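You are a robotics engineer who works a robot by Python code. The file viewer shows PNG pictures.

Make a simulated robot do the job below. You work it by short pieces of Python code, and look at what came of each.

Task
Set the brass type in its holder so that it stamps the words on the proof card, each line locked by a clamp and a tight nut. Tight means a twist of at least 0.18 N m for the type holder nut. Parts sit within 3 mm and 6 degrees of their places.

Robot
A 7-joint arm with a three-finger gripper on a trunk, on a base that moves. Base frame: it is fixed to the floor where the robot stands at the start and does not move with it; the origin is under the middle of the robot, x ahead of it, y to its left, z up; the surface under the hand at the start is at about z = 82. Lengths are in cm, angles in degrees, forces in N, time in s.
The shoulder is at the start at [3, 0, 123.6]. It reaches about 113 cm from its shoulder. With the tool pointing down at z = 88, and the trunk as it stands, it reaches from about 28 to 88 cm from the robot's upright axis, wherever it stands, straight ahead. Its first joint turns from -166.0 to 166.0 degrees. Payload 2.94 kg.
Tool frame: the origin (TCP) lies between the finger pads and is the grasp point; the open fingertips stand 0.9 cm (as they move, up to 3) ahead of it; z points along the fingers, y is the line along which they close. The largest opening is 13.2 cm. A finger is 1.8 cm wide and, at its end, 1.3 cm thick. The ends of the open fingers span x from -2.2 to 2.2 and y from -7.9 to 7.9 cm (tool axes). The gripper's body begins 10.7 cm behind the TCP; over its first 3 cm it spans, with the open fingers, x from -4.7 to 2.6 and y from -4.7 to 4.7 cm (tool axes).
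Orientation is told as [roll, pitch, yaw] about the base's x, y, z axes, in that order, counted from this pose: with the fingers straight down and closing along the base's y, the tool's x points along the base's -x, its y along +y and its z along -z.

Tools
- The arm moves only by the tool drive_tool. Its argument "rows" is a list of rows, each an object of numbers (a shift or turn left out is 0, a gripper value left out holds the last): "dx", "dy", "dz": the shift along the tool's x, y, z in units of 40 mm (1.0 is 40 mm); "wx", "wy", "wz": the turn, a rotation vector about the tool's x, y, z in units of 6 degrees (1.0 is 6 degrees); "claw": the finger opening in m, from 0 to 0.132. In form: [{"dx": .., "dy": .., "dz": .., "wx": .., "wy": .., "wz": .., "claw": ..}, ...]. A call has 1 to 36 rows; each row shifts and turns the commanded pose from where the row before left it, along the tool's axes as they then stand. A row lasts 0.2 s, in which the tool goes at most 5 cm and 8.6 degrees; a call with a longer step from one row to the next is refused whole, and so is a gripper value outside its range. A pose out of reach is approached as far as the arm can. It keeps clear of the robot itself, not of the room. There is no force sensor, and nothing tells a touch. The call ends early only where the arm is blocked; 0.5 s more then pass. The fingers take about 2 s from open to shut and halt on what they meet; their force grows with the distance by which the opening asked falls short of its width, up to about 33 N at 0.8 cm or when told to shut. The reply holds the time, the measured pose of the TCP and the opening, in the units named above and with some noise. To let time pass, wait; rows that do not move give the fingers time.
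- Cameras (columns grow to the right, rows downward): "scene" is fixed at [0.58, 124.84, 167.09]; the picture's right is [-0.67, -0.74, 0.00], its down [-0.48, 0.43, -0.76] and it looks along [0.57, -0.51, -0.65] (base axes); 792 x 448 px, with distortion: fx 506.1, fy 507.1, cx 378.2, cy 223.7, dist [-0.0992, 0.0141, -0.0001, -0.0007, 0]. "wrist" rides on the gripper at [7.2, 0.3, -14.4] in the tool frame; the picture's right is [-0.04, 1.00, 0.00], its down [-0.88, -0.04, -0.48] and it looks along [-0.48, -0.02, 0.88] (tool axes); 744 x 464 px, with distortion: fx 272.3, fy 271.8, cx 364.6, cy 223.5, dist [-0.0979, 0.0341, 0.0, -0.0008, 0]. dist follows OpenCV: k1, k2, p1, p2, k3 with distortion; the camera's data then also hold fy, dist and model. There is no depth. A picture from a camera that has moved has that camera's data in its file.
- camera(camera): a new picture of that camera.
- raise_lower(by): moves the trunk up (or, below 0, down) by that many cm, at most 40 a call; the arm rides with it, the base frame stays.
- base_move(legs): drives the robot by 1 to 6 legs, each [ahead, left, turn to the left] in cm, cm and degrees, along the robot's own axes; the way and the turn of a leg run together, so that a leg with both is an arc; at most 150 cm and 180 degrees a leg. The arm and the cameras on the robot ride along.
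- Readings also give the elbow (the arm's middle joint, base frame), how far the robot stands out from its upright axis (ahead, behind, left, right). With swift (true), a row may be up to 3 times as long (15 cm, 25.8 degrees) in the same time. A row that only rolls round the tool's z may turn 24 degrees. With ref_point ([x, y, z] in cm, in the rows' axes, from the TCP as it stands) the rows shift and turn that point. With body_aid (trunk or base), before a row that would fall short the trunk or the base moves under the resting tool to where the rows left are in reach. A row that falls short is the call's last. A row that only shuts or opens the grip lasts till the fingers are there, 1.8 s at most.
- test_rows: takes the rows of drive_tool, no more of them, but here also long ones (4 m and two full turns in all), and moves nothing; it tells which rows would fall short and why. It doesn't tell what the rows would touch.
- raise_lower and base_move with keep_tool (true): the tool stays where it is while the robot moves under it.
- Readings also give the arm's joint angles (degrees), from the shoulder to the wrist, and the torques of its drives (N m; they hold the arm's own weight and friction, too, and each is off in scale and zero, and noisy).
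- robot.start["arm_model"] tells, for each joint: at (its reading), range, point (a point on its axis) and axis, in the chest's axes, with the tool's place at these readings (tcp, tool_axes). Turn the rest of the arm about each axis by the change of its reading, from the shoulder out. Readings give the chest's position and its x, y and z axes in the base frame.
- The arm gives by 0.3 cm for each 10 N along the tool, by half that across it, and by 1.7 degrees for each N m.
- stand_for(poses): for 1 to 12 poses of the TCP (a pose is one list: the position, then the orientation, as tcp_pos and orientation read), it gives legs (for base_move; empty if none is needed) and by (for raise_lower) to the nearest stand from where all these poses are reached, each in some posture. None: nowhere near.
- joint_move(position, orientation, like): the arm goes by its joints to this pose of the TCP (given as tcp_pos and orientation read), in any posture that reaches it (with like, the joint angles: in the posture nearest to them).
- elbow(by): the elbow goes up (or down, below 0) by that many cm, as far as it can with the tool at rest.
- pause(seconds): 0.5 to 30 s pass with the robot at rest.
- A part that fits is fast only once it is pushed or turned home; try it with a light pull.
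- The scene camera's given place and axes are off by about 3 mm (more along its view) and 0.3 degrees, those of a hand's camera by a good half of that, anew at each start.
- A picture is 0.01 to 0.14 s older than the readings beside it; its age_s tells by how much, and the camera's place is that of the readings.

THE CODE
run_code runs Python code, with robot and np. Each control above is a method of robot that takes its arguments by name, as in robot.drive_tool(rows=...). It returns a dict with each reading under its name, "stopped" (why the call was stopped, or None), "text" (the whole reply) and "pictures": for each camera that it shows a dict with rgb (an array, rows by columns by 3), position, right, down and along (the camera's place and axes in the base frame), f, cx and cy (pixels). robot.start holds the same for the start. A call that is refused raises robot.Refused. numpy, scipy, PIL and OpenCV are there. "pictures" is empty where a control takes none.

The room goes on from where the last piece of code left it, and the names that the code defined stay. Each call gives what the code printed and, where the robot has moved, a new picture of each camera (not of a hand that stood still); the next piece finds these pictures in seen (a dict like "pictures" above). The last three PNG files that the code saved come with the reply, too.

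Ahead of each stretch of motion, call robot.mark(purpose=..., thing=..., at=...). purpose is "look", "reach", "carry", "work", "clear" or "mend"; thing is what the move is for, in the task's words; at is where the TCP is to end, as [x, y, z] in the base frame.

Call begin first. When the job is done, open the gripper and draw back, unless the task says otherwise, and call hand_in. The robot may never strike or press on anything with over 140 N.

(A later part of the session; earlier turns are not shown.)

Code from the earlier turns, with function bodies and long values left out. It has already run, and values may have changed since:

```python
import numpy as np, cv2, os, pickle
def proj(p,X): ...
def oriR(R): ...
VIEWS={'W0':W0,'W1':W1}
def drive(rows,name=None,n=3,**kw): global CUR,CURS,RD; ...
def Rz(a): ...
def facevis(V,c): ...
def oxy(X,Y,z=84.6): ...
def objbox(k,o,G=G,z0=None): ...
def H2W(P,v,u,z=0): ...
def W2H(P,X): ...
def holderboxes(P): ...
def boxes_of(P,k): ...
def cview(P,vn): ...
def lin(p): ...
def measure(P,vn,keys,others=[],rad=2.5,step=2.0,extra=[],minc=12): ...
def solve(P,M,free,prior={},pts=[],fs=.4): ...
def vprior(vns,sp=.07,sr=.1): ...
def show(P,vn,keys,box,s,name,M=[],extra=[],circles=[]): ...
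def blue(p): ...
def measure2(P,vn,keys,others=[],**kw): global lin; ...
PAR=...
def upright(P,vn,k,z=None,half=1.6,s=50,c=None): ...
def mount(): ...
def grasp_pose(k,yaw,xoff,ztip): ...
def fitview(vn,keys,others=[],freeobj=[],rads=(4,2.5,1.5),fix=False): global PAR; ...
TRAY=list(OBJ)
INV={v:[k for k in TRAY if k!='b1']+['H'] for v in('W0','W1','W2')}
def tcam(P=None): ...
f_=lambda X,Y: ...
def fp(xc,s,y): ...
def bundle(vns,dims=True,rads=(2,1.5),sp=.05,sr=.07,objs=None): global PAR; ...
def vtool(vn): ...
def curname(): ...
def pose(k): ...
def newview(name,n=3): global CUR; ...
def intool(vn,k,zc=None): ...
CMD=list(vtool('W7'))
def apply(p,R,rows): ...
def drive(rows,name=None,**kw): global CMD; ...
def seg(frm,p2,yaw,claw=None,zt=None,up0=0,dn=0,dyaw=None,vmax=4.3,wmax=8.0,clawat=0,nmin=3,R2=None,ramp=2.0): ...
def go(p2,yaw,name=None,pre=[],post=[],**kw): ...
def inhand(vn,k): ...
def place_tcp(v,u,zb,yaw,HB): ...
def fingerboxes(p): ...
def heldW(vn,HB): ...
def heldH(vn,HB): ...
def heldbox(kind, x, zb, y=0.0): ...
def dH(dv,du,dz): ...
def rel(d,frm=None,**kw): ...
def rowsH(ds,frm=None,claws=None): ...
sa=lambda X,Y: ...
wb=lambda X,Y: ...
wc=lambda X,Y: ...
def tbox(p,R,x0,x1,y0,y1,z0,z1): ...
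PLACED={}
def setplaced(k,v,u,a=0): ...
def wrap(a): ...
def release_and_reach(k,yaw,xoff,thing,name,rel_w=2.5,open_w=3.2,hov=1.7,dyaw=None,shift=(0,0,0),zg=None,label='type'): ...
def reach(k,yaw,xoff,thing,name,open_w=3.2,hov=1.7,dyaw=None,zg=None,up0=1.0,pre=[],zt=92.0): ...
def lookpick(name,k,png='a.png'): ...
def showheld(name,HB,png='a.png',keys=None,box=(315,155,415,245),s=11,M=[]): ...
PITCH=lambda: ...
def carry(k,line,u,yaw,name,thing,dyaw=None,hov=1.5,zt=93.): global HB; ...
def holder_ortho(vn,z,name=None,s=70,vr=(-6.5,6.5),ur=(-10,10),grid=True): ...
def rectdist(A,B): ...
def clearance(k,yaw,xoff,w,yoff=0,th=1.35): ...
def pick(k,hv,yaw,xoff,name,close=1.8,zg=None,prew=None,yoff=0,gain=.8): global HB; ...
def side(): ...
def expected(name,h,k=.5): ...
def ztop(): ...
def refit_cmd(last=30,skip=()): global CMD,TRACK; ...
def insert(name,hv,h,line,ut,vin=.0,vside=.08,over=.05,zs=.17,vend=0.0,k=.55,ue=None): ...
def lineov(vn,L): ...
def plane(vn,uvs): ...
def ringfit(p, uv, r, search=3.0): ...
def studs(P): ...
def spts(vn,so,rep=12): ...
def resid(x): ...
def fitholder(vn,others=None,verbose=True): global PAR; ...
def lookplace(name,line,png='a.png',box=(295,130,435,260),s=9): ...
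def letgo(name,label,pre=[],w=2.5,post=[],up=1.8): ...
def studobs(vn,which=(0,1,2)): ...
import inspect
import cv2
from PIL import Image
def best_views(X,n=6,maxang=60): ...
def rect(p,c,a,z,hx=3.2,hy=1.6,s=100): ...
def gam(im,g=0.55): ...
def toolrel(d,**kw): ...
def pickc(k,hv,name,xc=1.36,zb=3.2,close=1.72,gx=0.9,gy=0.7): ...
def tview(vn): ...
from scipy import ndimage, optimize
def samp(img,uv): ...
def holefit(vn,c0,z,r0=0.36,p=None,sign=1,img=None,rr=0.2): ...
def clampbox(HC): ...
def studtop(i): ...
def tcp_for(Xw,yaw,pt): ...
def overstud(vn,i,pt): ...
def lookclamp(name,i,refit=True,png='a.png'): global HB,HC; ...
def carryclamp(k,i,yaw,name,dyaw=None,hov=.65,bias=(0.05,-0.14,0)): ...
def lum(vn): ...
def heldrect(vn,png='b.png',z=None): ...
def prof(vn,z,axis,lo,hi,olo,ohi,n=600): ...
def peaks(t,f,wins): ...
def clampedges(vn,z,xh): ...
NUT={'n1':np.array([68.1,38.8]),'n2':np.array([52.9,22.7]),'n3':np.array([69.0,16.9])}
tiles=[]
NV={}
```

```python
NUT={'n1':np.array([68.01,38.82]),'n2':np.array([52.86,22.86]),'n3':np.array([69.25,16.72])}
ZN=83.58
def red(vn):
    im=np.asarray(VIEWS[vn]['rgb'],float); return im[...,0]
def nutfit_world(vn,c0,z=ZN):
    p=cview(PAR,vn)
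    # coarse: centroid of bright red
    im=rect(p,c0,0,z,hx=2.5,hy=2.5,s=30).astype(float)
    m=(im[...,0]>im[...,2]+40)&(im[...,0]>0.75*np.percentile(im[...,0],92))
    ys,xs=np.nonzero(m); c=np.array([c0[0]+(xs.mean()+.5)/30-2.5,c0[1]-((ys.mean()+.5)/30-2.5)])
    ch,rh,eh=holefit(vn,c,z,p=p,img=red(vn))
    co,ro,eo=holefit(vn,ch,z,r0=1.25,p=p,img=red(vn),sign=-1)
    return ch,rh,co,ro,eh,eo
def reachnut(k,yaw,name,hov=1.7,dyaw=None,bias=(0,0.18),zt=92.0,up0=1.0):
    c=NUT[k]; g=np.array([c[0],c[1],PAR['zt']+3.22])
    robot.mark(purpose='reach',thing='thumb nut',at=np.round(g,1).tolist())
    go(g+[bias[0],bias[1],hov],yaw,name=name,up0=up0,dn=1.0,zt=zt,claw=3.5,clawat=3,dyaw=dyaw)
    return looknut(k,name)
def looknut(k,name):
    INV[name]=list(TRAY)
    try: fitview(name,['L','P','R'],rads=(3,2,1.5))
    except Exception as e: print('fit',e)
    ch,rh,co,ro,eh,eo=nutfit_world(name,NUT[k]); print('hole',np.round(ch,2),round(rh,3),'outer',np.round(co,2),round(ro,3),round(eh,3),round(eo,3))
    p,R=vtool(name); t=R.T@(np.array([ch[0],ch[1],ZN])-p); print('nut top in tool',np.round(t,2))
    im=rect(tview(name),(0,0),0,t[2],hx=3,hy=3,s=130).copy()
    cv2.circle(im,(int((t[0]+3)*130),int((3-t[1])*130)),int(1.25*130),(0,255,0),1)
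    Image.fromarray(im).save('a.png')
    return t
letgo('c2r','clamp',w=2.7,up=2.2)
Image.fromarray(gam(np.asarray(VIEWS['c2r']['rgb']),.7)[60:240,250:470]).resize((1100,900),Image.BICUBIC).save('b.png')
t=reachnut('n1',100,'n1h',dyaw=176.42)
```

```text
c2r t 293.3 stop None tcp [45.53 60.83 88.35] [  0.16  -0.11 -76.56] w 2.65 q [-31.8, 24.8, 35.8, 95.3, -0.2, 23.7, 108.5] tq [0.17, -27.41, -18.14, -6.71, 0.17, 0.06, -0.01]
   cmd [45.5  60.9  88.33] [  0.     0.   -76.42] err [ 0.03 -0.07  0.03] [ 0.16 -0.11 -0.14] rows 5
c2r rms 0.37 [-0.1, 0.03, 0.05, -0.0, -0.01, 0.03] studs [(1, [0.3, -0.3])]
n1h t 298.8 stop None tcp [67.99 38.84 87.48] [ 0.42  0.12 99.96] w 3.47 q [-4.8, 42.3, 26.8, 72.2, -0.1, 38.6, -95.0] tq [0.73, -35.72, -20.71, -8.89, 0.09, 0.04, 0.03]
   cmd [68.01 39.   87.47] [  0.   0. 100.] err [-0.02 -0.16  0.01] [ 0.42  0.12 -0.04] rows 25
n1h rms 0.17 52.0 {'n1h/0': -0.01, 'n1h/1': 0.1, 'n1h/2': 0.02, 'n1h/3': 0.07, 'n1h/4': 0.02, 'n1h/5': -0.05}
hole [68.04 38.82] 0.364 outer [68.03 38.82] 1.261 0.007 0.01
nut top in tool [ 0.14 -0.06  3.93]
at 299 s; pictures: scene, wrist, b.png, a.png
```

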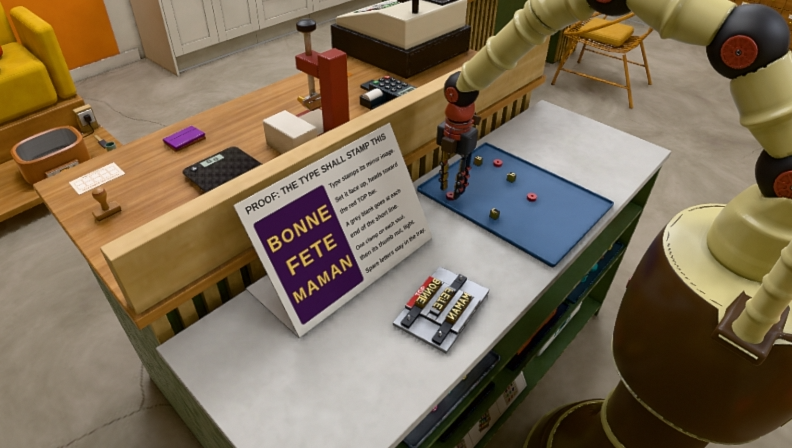

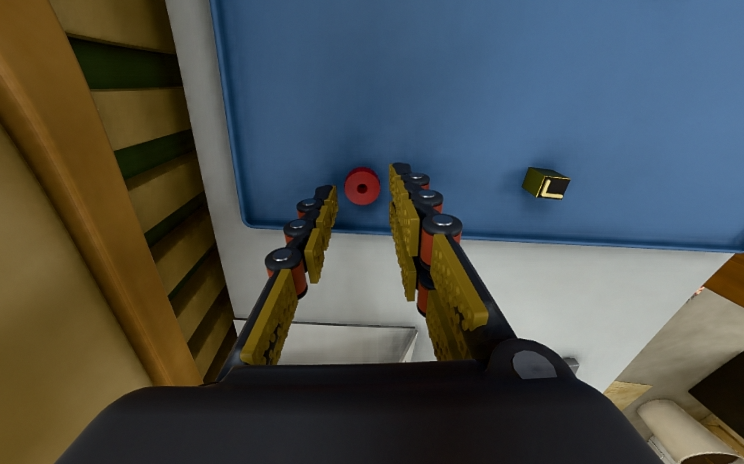

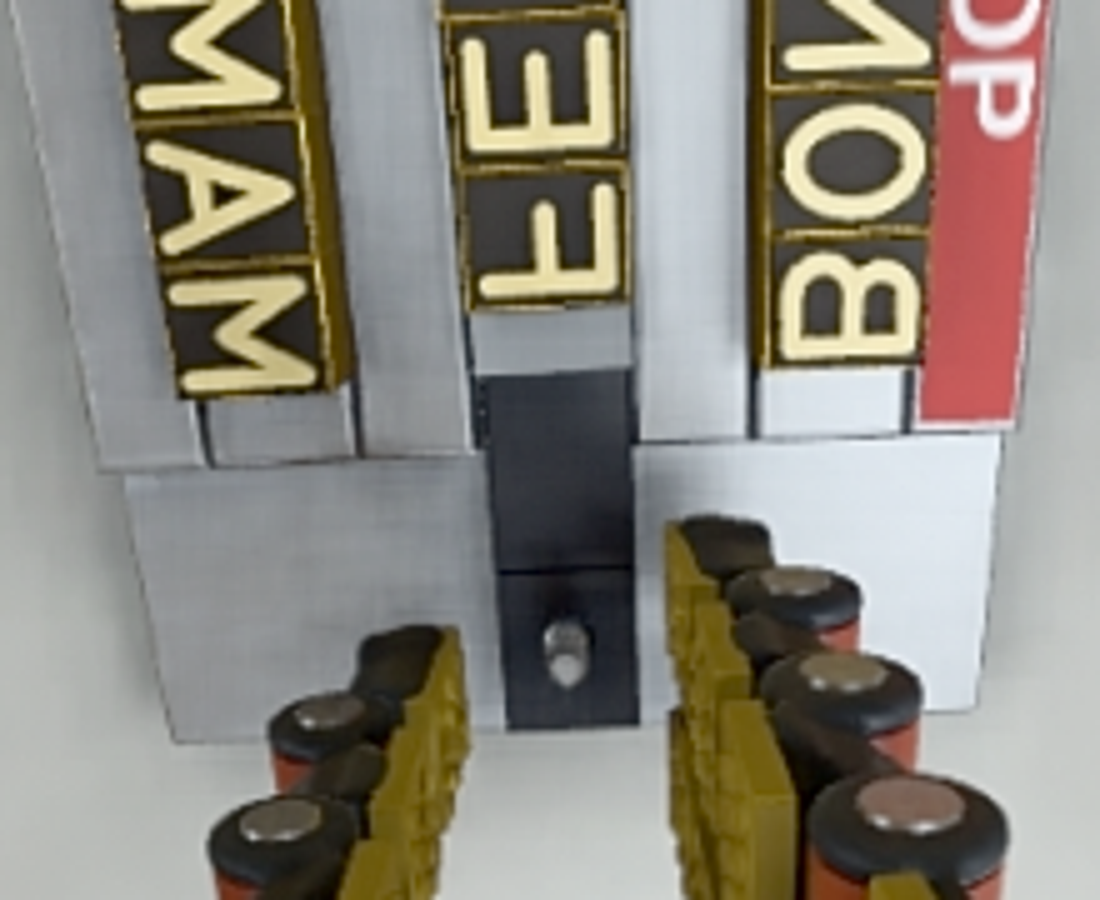

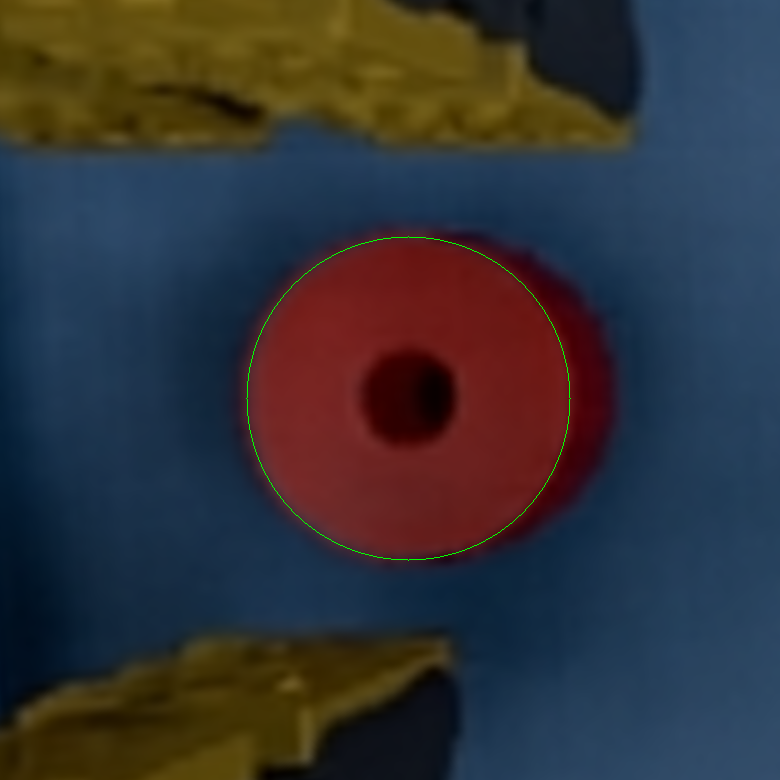

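```python
def picknut(k,t,name,ztop=2.22,close=2.15):
    global HN
    d=CMD[1]@np.array([t[0]*0.9,(t[1]-0.03)*0.8,t[2]-ztop])
    p2=CMD[0]+d
    robot.mark(purpose='reach',thing='thumb nut',at=np.round(p2,1).tolist())
    rows=rel(d,vmax=1.0); rows.append({'claw':close/100})
    drive(rows,name)
    INV[name]=list(TRAY)
    fitview(name,['L','P','R'],rads=(3,2,1.5))
    p,R=vtool(name); z=p[2]-ZN
    return heldnut(name,z)
def heldnut(name,z,png='a.png',hole=True):
    ch,rh,eh=holefit(name,(0,0.03),z,img=red(name),rr=.25)
    # outer edge: only the free arcs (towards +-x)
    img=red(name); p=tcam(); pts=[]
    for th in list(np.linspace(-45,45,19))+list(np.linspace(135,225,19)):
        e=np.array([np.cos(np.radians(th)),np.sin(np.radians(th))]); rs=np.linspace(1.0,1.5,51)
        X=np.c_[ch[0]+rs*e[0],ch[1]+rs*e[1],np.full(51,z)]
        f=samp(img,proj(p,X)); g=-np.gradient(ndimage.gaussian_filter1d(f,1.5)); i=np.argmax(g[2:-2])+2
        w=np.clip(g[max(0,i-6):i+7],0,None)**2; pts.append(ch+e*(w*rs[max(0,i-6):i+7]).sum()/w.sum())
    pts=np.array(pts)
    s=optimize.least_squares(lambda q:np.hypot(*(pts-q[:2]).T)-q[2],[ch[0],ch[1],1.25],loss='soft_l1',f_scale=0.02)
    print(name,'z',round(z,2),'hole',np.round(ch,3),round(rh,3),round(eh,3),'outer',np.round(s.x,3))
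    im=gam(rect(tview(name),(0,0),0,z,hx=3,hy=3,s=130),.8).copy()
    cv2.circle(im,(int((ch[0]+3)*130),int((3-ch[1])*130)),int(1.25*130),(0,255,0),1)
    cv2.drawMarker(im,(390,390),(255,255,255),cv2.MARKER_CROSS,12,1)
    if png: Image.fromarray(im).save(png)
    return np.array([ch[0],ch[1],z]),s.x
hn,so=picknut('n1',t,'n1g')
```

```text
n1g t 300.5 stop None tcp [68.01 38.7  85.82] [ 2.000e-02 -1.300e-01  9.981e+01] w 2.48 q [-4.5, 43.8, 27.2, 71.5, 0.3, 37.1, -95.6] tq [0.07, -35.83, -20.72, -8.91, 0.13, 0.06, 0.01]
   cmd [68.1  38.89 85.76] [  0.   0. 100.] err [-0.09 -0.18  0.06] [ 0.02 -0.13 -0.19] rows 5
n1g rms 0.18 57.0 {'n1g/0': 0.0, 'n1g/1': -0.05, 'n1g/2': -0.03, 'n1g/3': -0.03, 'n1g/4': -0.02, 'n1g/5': 0.02}
n1g z 2.2 hole [-0.131  0.069] 0.354 0.02 outer [-0.151  0.066  1.256]
at 301 s; pictures: scene, wrist, a.png
```

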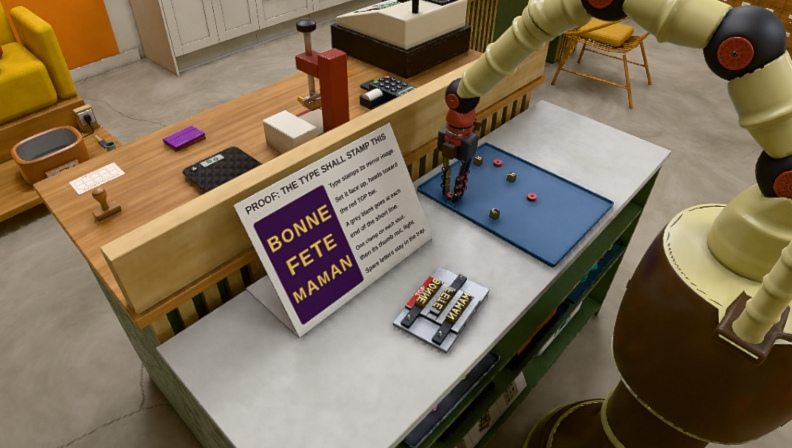

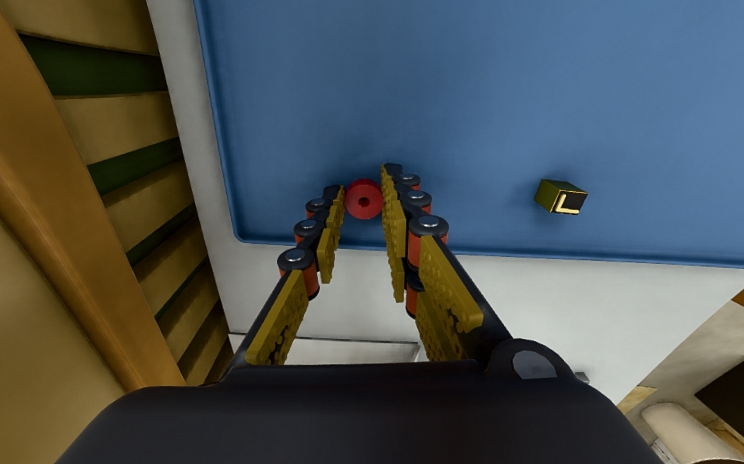

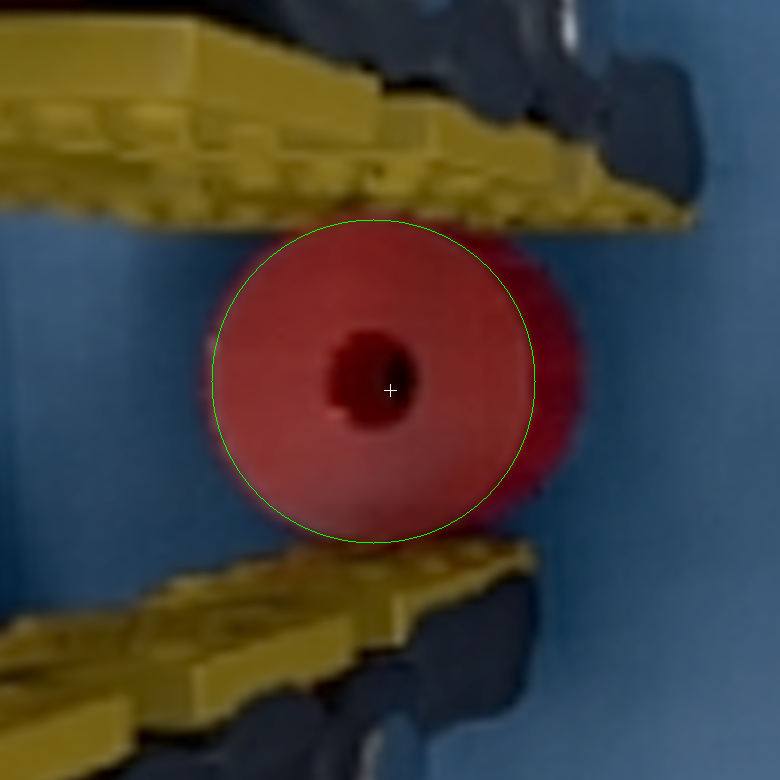

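```python
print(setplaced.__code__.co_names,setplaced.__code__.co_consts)
print([k for k in PAR if k.startswith('N3*')], PLACED)
cands=[n for n,v in globals().items() if callable(v) and hasattr(v,'__code__') and 'cl' in str(v.__code__.co_consts) and 'cw' in str(v.__code__.co_consts)]
print(cands)
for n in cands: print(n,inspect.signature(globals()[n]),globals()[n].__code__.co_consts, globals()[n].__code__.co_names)
```

```text
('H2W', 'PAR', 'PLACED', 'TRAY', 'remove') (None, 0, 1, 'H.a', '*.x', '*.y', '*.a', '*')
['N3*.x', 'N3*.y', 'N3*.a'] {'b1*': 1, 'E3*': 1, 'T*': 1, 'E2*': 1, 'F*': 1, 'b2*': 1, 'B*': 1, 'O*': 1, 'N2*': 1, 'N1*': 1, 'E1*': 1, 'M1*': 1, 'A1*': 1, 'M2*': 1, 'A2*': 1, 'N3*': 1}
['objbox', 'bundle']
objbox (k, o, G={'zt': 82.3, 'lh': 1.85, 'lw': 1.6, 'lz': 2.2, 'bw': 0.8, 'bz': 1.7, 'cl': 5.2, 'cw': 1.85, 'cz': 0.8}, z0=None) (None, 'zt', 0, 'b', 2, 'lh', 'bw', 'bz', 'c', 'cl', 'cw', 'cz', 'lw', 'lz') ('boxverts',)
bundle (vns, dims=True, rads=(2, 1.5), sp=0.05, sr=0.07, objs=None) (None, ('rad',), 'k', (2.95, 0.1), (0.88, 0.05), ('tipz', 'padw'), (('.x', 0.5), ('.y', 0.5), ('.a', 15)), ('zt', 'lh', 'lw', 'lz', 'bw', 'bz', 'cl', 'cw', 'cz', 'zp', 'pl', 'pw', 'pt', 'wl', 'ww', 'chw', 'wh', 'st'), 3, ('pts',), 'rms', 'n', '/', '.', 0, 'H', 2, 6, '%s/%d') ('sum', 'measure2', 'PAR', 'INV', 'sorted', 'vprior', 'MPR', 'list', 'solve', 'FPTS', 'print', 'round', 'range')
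at 301 s; pictures: none, as the robot has not moved
```

```python
SV=[(PAR['sv%d'%i],PAR['su%d'%i]) for i in range(3)]
SH=[W2H(PAR,studtop(i)) for i in range(3)]; print(SH)
SH=[np.ravel(s) for s in SH]
setplaced('c3',SH[0][0],SH[0][1]-1.16,90)
setplaced('c2',SH[1][0],SH[1][1]+1.2,90)
setplaced('c1',SH[2][0],SH[2][1]-1.16,90)
def nutbox(hn):
    x0,x1=hn[0]-1.35,hn[0]+1.35; w=1.35; zt=hn[2]; zb=zt+1.0
    return np.array([[x0,-w,zb],[x0,w,zb],[x1,w,zb],[x1,-w,zb],[x0,-w,zt],[x0,w,zt],[x1,w,zt],[x1,-w,zt]])+np.array([0,hn[1],0])
def lookstud(name,i,refit=True,png='a.png'):
    global hn
    if refit:
        h2,so=heldnut(name,hn[2],png=None)
        if abs(so[2]-1.26)<0.04: hn=np.array([so[0]+0.015,so[1],hn[2]])
    VIEWS[name]['held']=nutbox(hn); INV[name]=['H']
    fitholder(name)
    hb=hn+[0,0,1.0]
    d=overstud(name,i,hb); p,R=vtool(name)
    print('hole-stud (v,u,z)',np.round(d,3),'vis-cmd inH',np.round(Rz(PAR['H.a']).T@(p-CMD[0]),2),np.round(oriR(R),2))
    pv=cview(PAR,name); s=studtop(i)
    box=(324,160,404,240); S=10
    im=np.array(Image.fromarray(gam(np.asarray(pv['rgb']),.7)[box[1]:box[3],box[0]:box[2]]).resize(((box[2]-box[0])*S,(box[3]-box[1])*S),Image.BICUBIC))
    def ring(c,r,col,n=24):
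        th=np.linspace(0,2*np.pi,n,endpoint=False)
        for q in proj(pv,np.c_[c[0]+r*np.cos(th),c[1]+r*np.sin(th),np.full(n,c[2])]):
            cv2.circle(im,(int((q[0]-box[0]+.5)*S),int((q[1]-box[1]+.5)*S)),1,col,-1)
    raw=im.copy()
    ring(s,.28,(255,0,255)); ring(p+R@hb,.36,(255,255,0)); ring(p+R@hn,.36,(0,255,0)); ring(p+R@hn,1.26,(0,255,0),60)
    Image.fromarray(np.hstack([im,raw])).save(png)
    return d
def carrynut(k,i,yaw,name,dyaw=None,hov=.7,bias=(0.0,-0.15,0.08)):
    p2=tcp_for(studtop(i)+[0,0,hov],yaw,hn+[0,0,1.0])-Rz(PAR['H.a'])@np.array(bias)
    robot.mark(purpose='carry',thing='thumb nut',at=np.round(p2-[0,0,hov],1).tolist())
    go(p2,yaw,name=name,up0=2.5,dn=1.2,zt=93.0,dyaw=dyaw)
    return lookstud(name,i)
d=carrynut('n1',1,195,'n1p',dyaw=95)
showheld('n1p',nutbox(hn),png='c.png',keys=['H']+list(PLACED),box=(130,90,430,290),s=5)
```

```text
[array([3.71223964, 7.95382571]), array([-0.00838557, -7.91175257]), array([-3.67026076,  7.9576291 ])]
n1p t 304.0 stop None tcp [45.51 61.1  88.9 ] [ 6.0000e-02 -0.0000e+00 -1.6537e+02] w 2.48 q [-32.0, 23.7, 36.7, 94.6, 0.1, 24.8, -162.9] tq [-0.13, -27.78, -18.14, -7.06, 0.11, 0.04, -0.04]
   cmd [45.52 61.09 88.98] [   0.    0. -165.] err [-0.01  0.01 -0.08] [ 0.06 -0.   -0.37] rows 15
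n1p z 2.2 hole [-0.117  0.092] 0.342 0.013 outer [-0.079 -0.075  1.294]
n1p rms 0.37 [0.0, 0.01, -0.12, -0.0, 0.04, 0.24] studs []
hole-stud (v,u,z) [0.05  0.292 0.423] vis-cmd inH [-0.01 -0.   -0.2 ] [ 5.0000e-02 -4.0000e-02 -1.6513e+02]
at 304 s; pictures: scene, wrist, a.png, c.png
```

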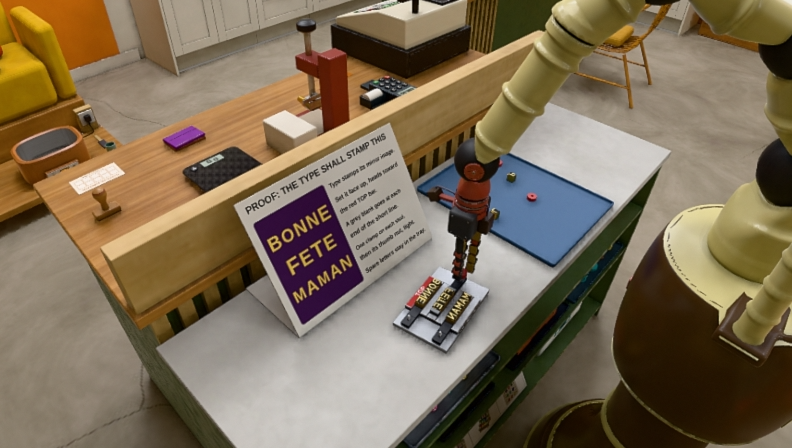

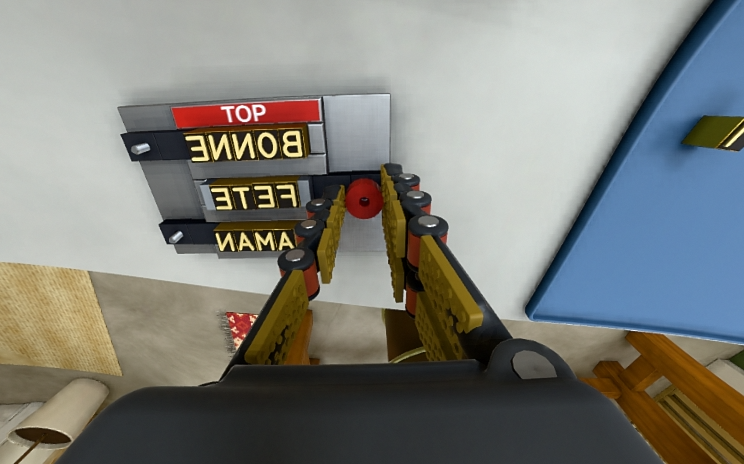

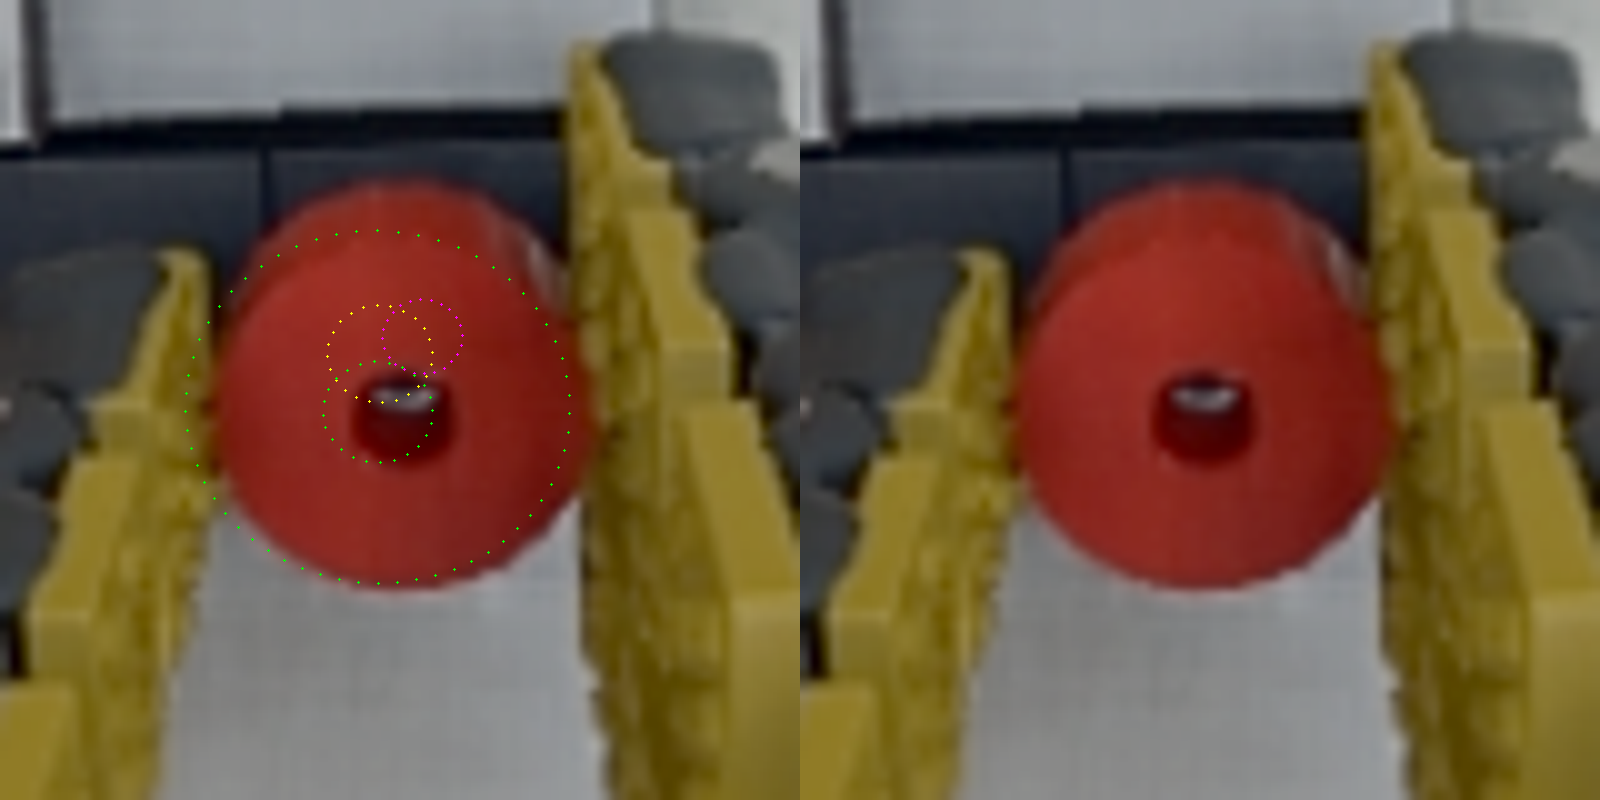

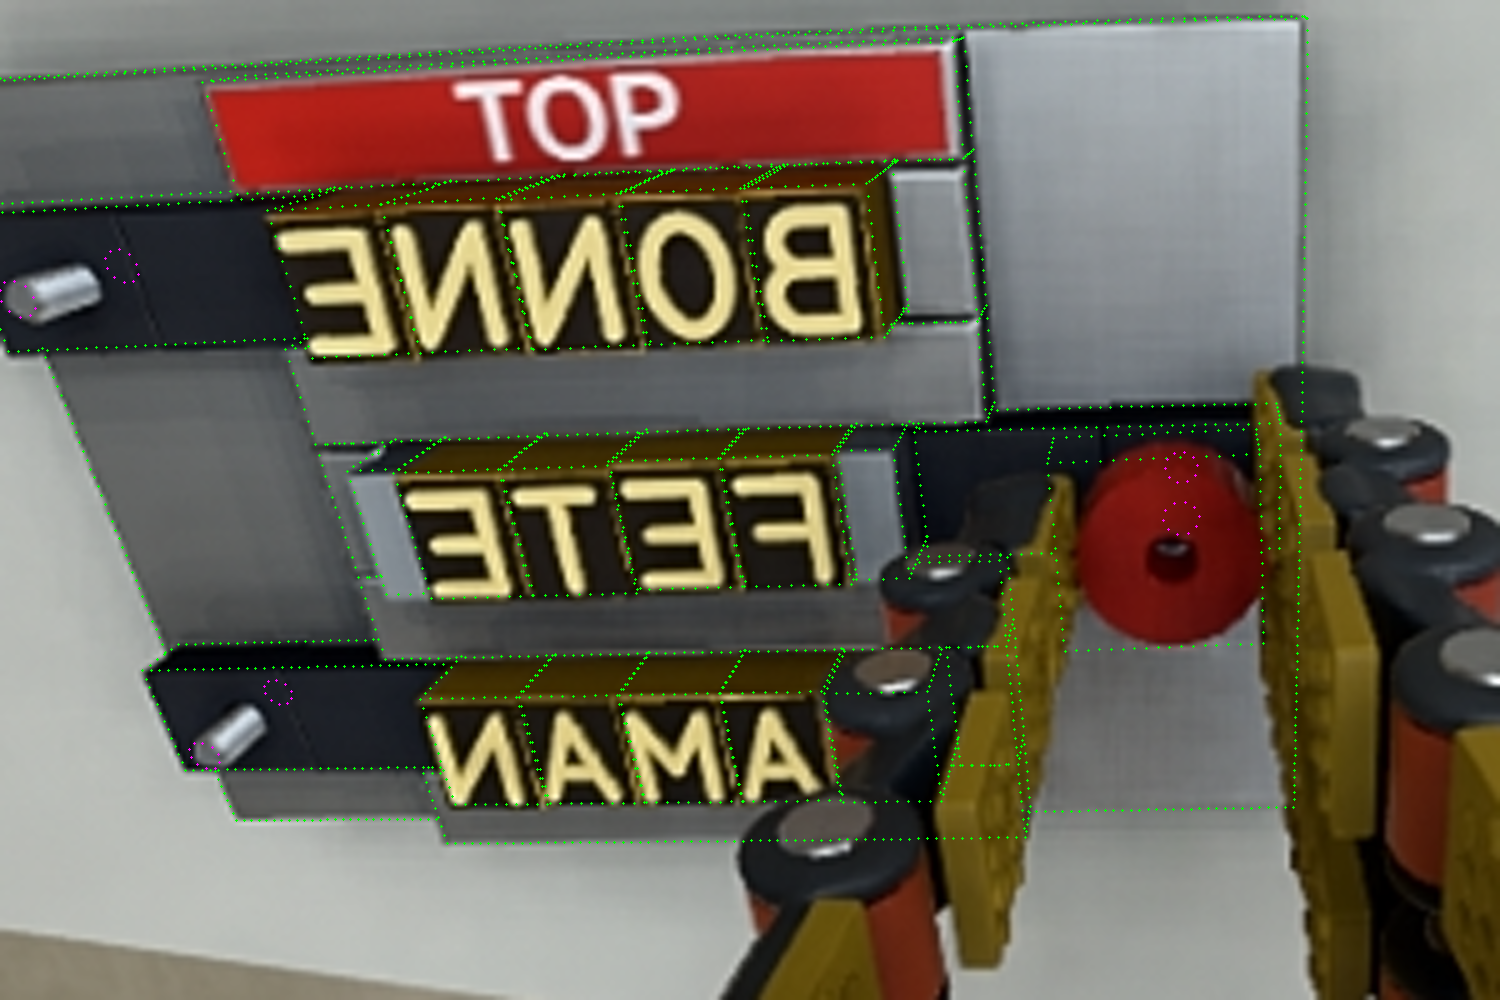

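```python
hn=np.array([-0.127,0.08,2.2])
lookstud.__defaults__=(False,'a.png')
print(overstud('n1p',1,hn+[0,0,1]))
drive(rowsH([(0.0,-0.08,-0.1),(0.0,-0.04,-0.12),(0,0,-0.08)]),'n1q')
d=lookstud('n1q',1)
```

```text
[-0.00923029  0.13547481  0.42304973]
n1q t 304.9 stop None tcp [45.59 60.96 88.78] [ 1.0000e-02 -1.0000e-02 -1.6529e+02] w 2.48 q [-31.8, 23.9, 36.8, 94.5, 0.1, 24.5, -163.1] tq [0.38, -28.19, -17.97, -6.39, 0.13, -0.04, -0.03]
   cmd [45.55 60.97 88.68] [   0.    0. -165.] err [ 0.05 -0.01  0.1 ] [ 0.01 -0.01 -0.29] rows 3
n1q rms 0.42 [-0.02, -0.06, -0.01, -0.04, -0.02, -0.07] studs []
hole-stud (v,u,z) [ 0.016 -0.054  0.404] vis-cmd inH [ 0.01 -0.07  0.08] [ 5.0000e-02 -1.0000e-02 -1.6536e+02]
at 305 s; pictures: scene, wrist, a.png
```

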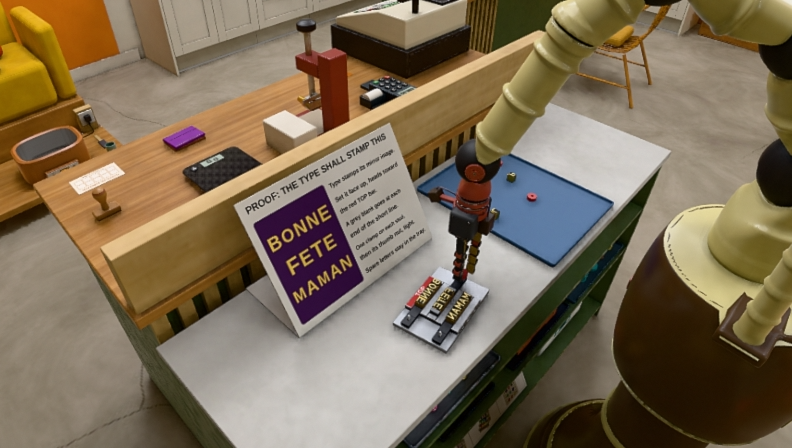

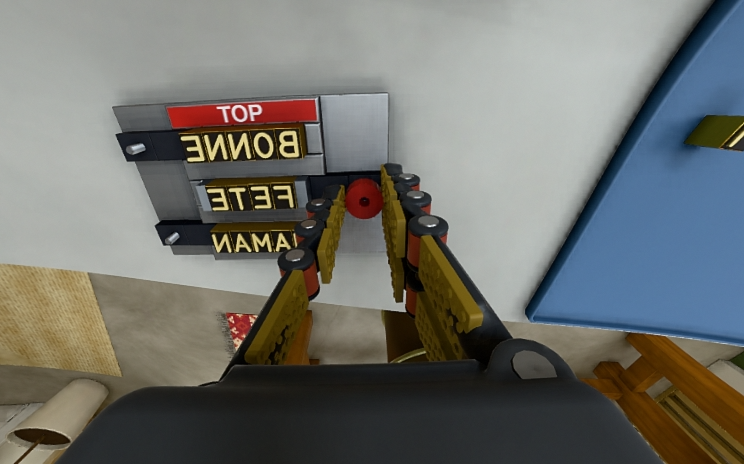

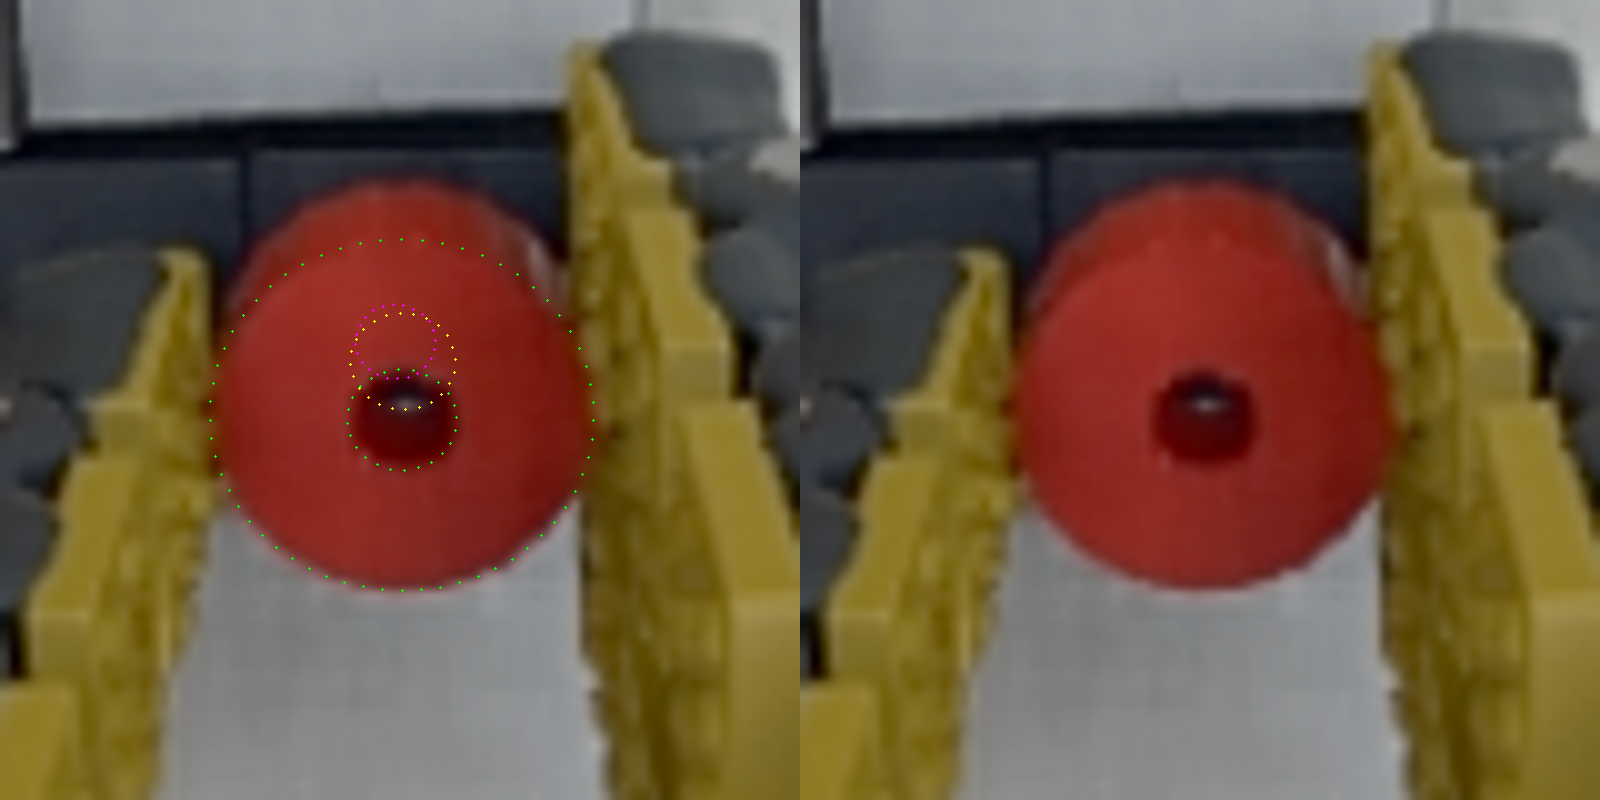

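```python
drive(rowsH([(-0.01,0.03,-0.2),(0.0,0.0,-0.2),(0,0,-0.12),(0,0,-0.1)]),'n1q2')
d=lookstud('n1q2',1)
```

```text
n1q2 t 305.9 stop None tcp [45.54 61.03 88.06] [-9.0000e-02  3.0000e-02 -1.6528e+02] w 2.43 q [-31.8, 24.6, 37.1, 94.0, 0.2, 24.0, -163.1] tq [1.6, -27.79, -17.69, -6.05, -0.32, 0.24, -0.05]
   cmd [45.53 61.   88.06] [   0.    0. -165.] err [ 0.01  0.03 -0.01] [-0.09  0.03 -0.28] rows 4
n1q2 rms 0.35 [-0.01, -0.02, -0.18, -0.04, 0.02, 0.21] studs []
hole-stud (v,u,z) [-0.009  0.025 -0.48 ] vis-cmd inH [-0.   -0.03 -0.18] [-5.0000e-02 -0.0000e+00 -1.6507e+02]
at 306 s; pictures: scene, wrist, a.png
```

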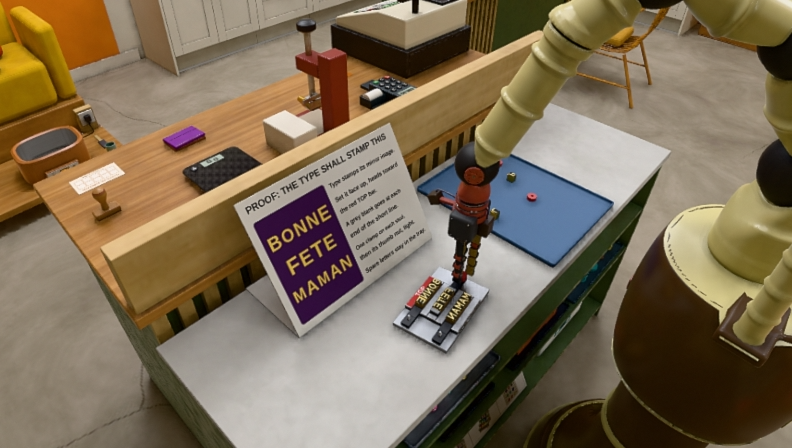

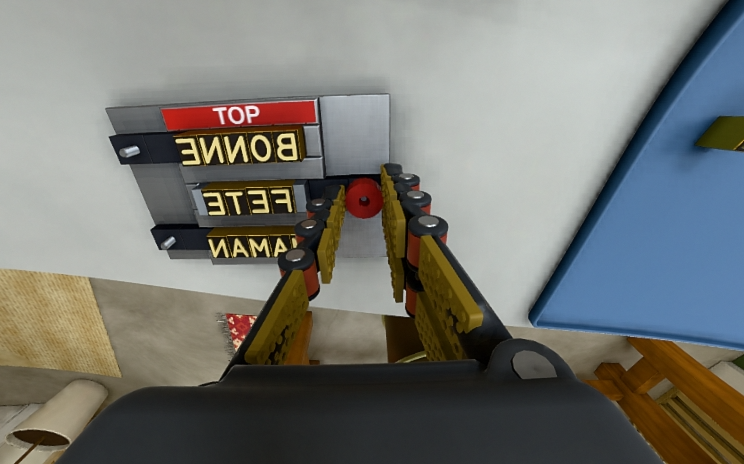

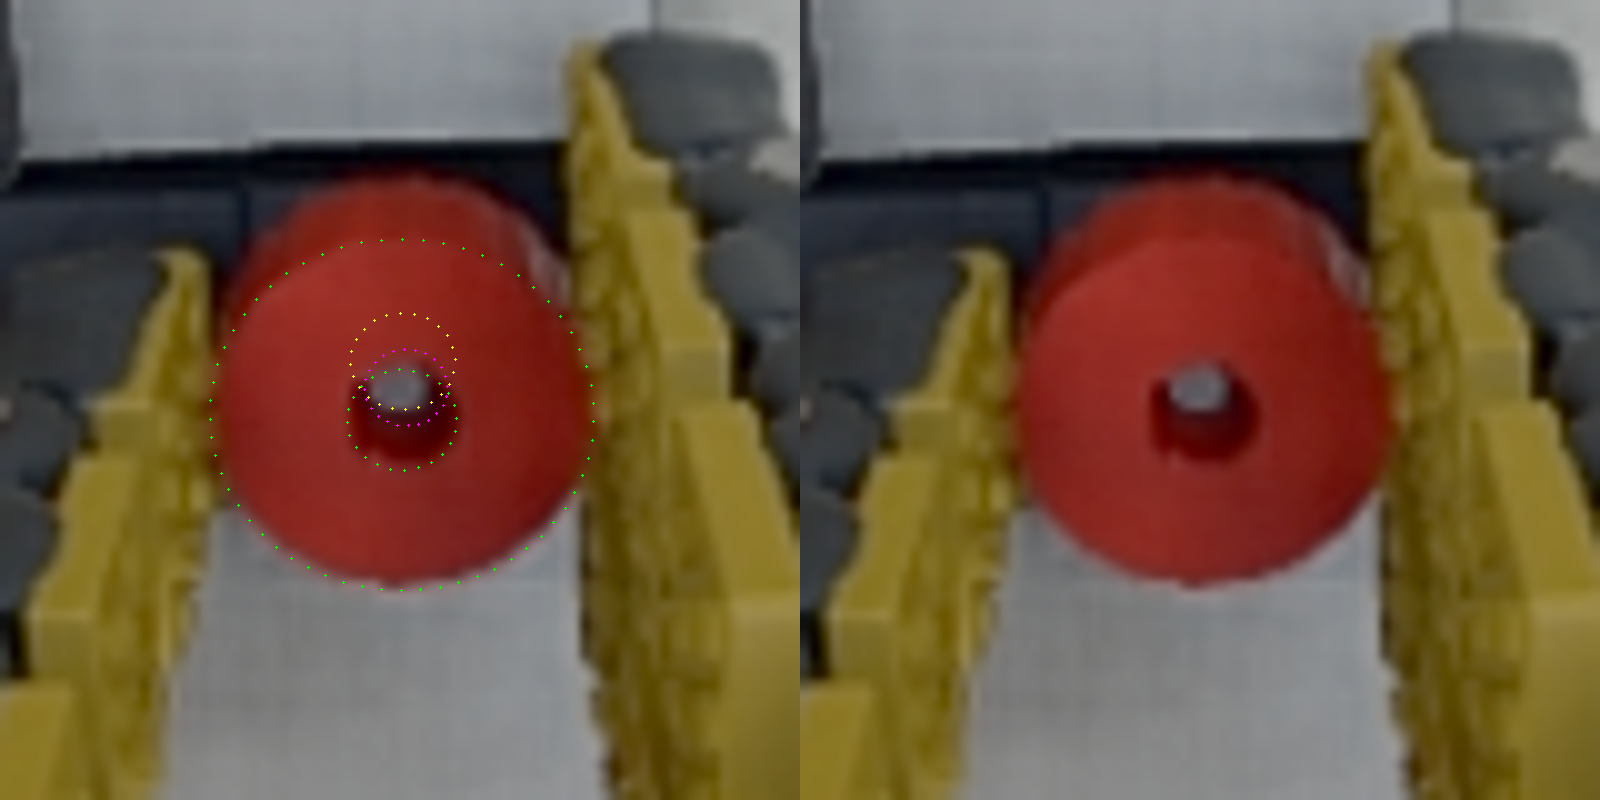

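```python
robot.mark(purpose='work',thing='thumb nut',at=[45.5,61.0,87.4])
drive(rowsH([(0.0,0.0,-0.1),(0.0,0.0,-0.1)]),'n1q3')
d=lookstud('n1q3',1)
print({k:(np.round(v,3) if not isinstance(v,(str,dict,type(None))) else None) for k,v in RD.items() if k not in('pictures','text')} if isinstance(RD,dict) else type(RD))
```

```text
n1q3 t 306.7 stop None tcp [45.56 61.07 87.94] [-3.0000e-02  2.0000e-02 -1.6534e+02] w 2.43 q [-31.8, 24.7, 37.1, 94.0, 0.3, 23.8, -163.2] tq [1.76, -27.09, -16.83, -5.62, 0.02, 0.08, -0.04]
   cmd [45.53 61.   87.86] [   0.    0. -165.] err [0.03 0.07 0.07] [-0.03  0.02 -0.34] rows 2
n1q3 rms 0.41 [-0.01, -0.06, -0.02, -0.02, -0.01, 0.03] studs []
hole-stud (v,u,z) [ 0.021  0.046 -0.45 ] vis-cmd inH [ 0.03 -0.    0.05] [-1.0000e-02  3.0000e-02 -1.6531e+02]
{'stopped': None, 'time_s': np.float64(306.7), 'tcp_pos': array([45.48, 60.96, 87.99]), 'orientation': array([-1.000e-01,  1.000e-01, -1.655e+02]), 'gripper_width': np.float64(2.43), 'joint angles': array([ -31.8,   24.7,   37.1,   94. ,    0.3,   23.8, -163.2]), 'joint torques': array([ 1.760e+00, -2.709e+01, -1.683e+01, -5.620e+00,  2.000e-02,
        8.000e-02, -4.000e-02]), 'elbow': array([ 27.3 ,  49.81, 151.18]), "joints allow a turn about the tool's z of": array([330., -10.]), 'trunk travel left (down, up)': array([-30.,  24.]), 'robot x, y, heading': array([-1.98, 32.93,  0.  ]), 'stands out': array([56.9, 27. , 33.9, 27. ]), 'chest position': array([ -1.54,  33.72, 123.92]), 'chest axes': array([[ 1.   , -0.   , -0.004],
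       [ 0.   ,  1.   , -0.004],
       [ 0.004,  0.004,  1.   ]])}
at 307 s; pictures: scene, wrist, a.png
```

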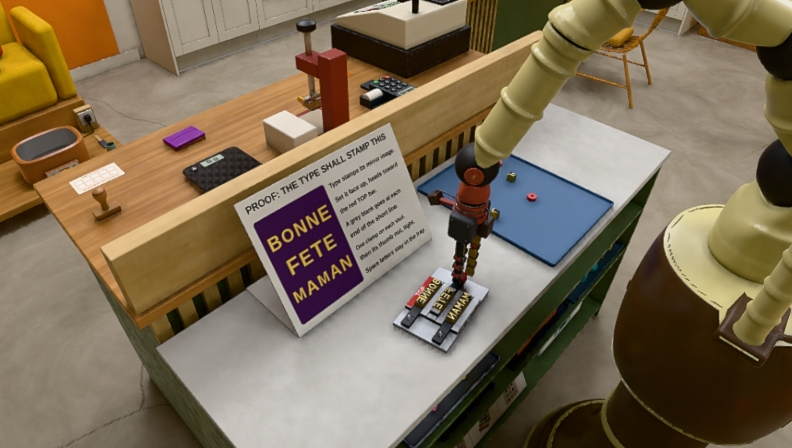

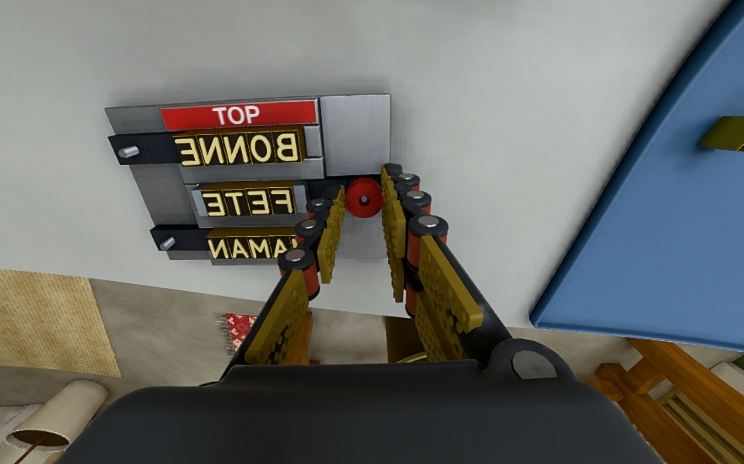

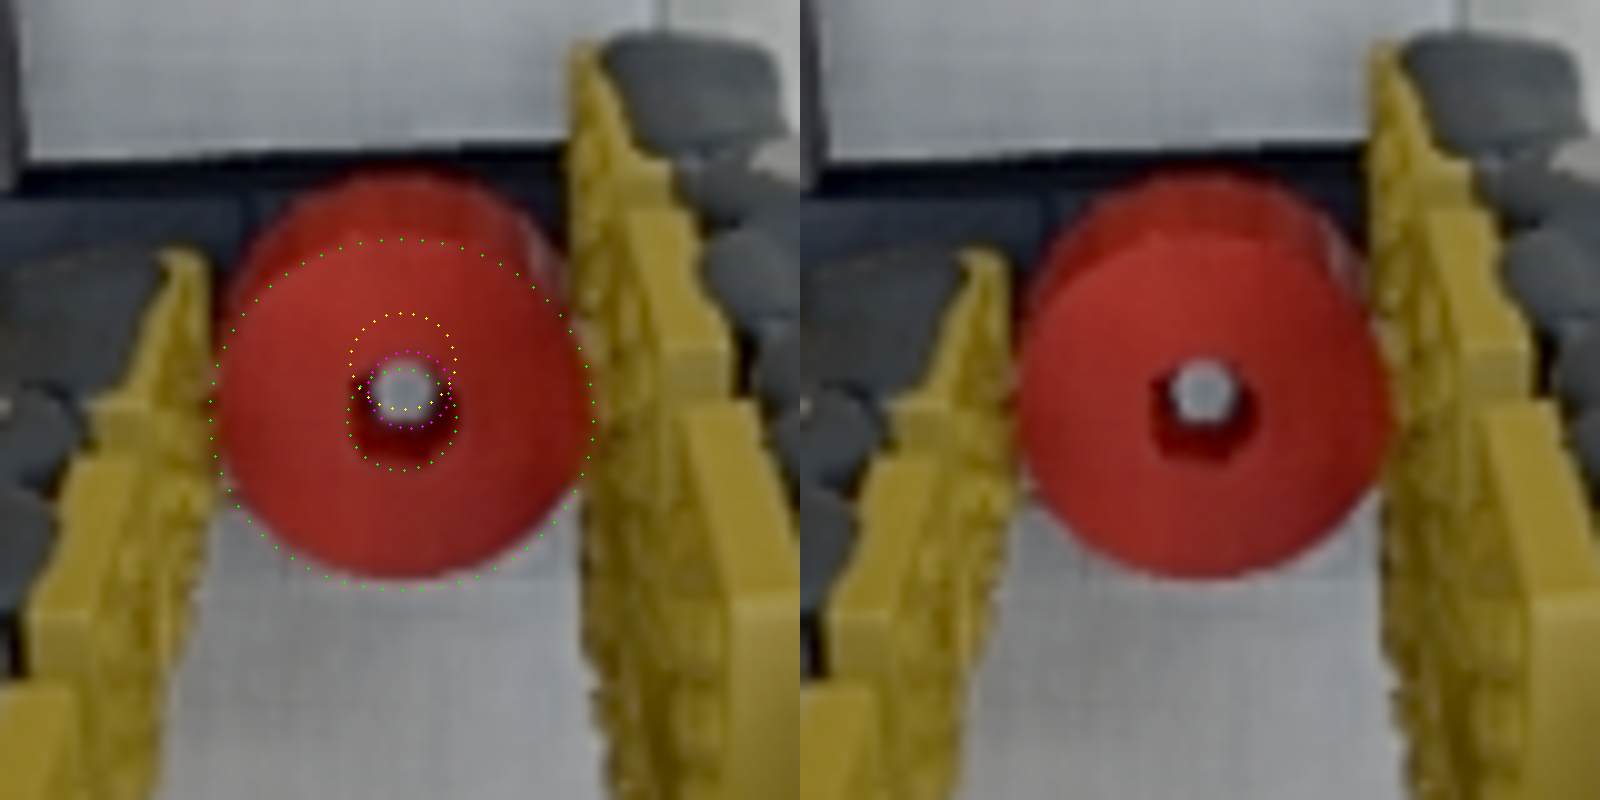

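```python
h2,so=heldnut('n1q3',2.2,png=None)
def screwrows(deg,dz,c,step=20.0,shift=None,claw=None):
    n=int(np.ceil(abs(deg)/step)); 
    w=np.ones(n)
    if n>=4: w[0]=w[-1]=0.5
    while abs(deg)*w.max()/w.sum()>step+1e-6:
        n+=1; w=np.ones(n); w[0]=w[-1]=0.5 if n>=4 else 1
    w=w/w.sum()
    p,R=CMD[0].copy(),CMD[1].copy(); c=np.array([c[0],c[1],0.]); ax=p+R@c
    rows=[]
    for i in range(n):
        a=deg*w[i]; R2=R@Rz(a)
        ax=ax+np.array([0,0,-dz*w[i]])
        if shift is not None and i<2: ax=ax+np.array(shift)/min(2,n)
        p2=ax-R2@c; dl=R.T@(p2-p)/4
        r=dict(dx=float(dl[0]),dy=float(dl[1]),dz=float(dl[2]),wz=float(a/6))
        if claw is not None and i==0: r['claw']=claw/100
        rows.append(r); p,R=p2,R2
    return rows
rows=screwrows(110,0.06,(-0.05,0.065),shift=(-0.015,0.03,0))
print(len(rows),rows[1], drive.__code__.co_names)
try:
    drive(rows,'n1t1')
except robot.Refused as e:
    print('refused',e)
```

```text
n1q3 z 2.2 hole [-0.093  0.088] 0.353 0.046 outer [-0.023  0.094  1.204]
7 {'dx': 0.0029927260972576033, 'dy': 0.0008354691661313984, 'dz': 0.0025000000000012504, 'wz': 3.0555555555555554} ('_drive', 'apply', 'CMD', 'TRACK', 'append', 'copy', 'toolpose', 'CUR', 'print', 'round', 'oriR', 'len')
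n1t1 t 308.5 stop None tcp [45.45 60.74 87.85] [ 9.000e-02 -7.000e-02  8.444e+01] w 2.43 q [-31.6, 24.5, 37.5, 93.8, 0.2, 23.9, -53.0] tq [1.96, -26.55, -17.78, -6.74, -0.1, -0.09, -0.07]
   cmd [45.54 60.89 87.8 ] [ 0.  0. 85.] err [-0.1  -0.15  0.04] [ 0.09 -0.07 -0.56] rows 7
at 308 s; pictures: scene, wrist
```

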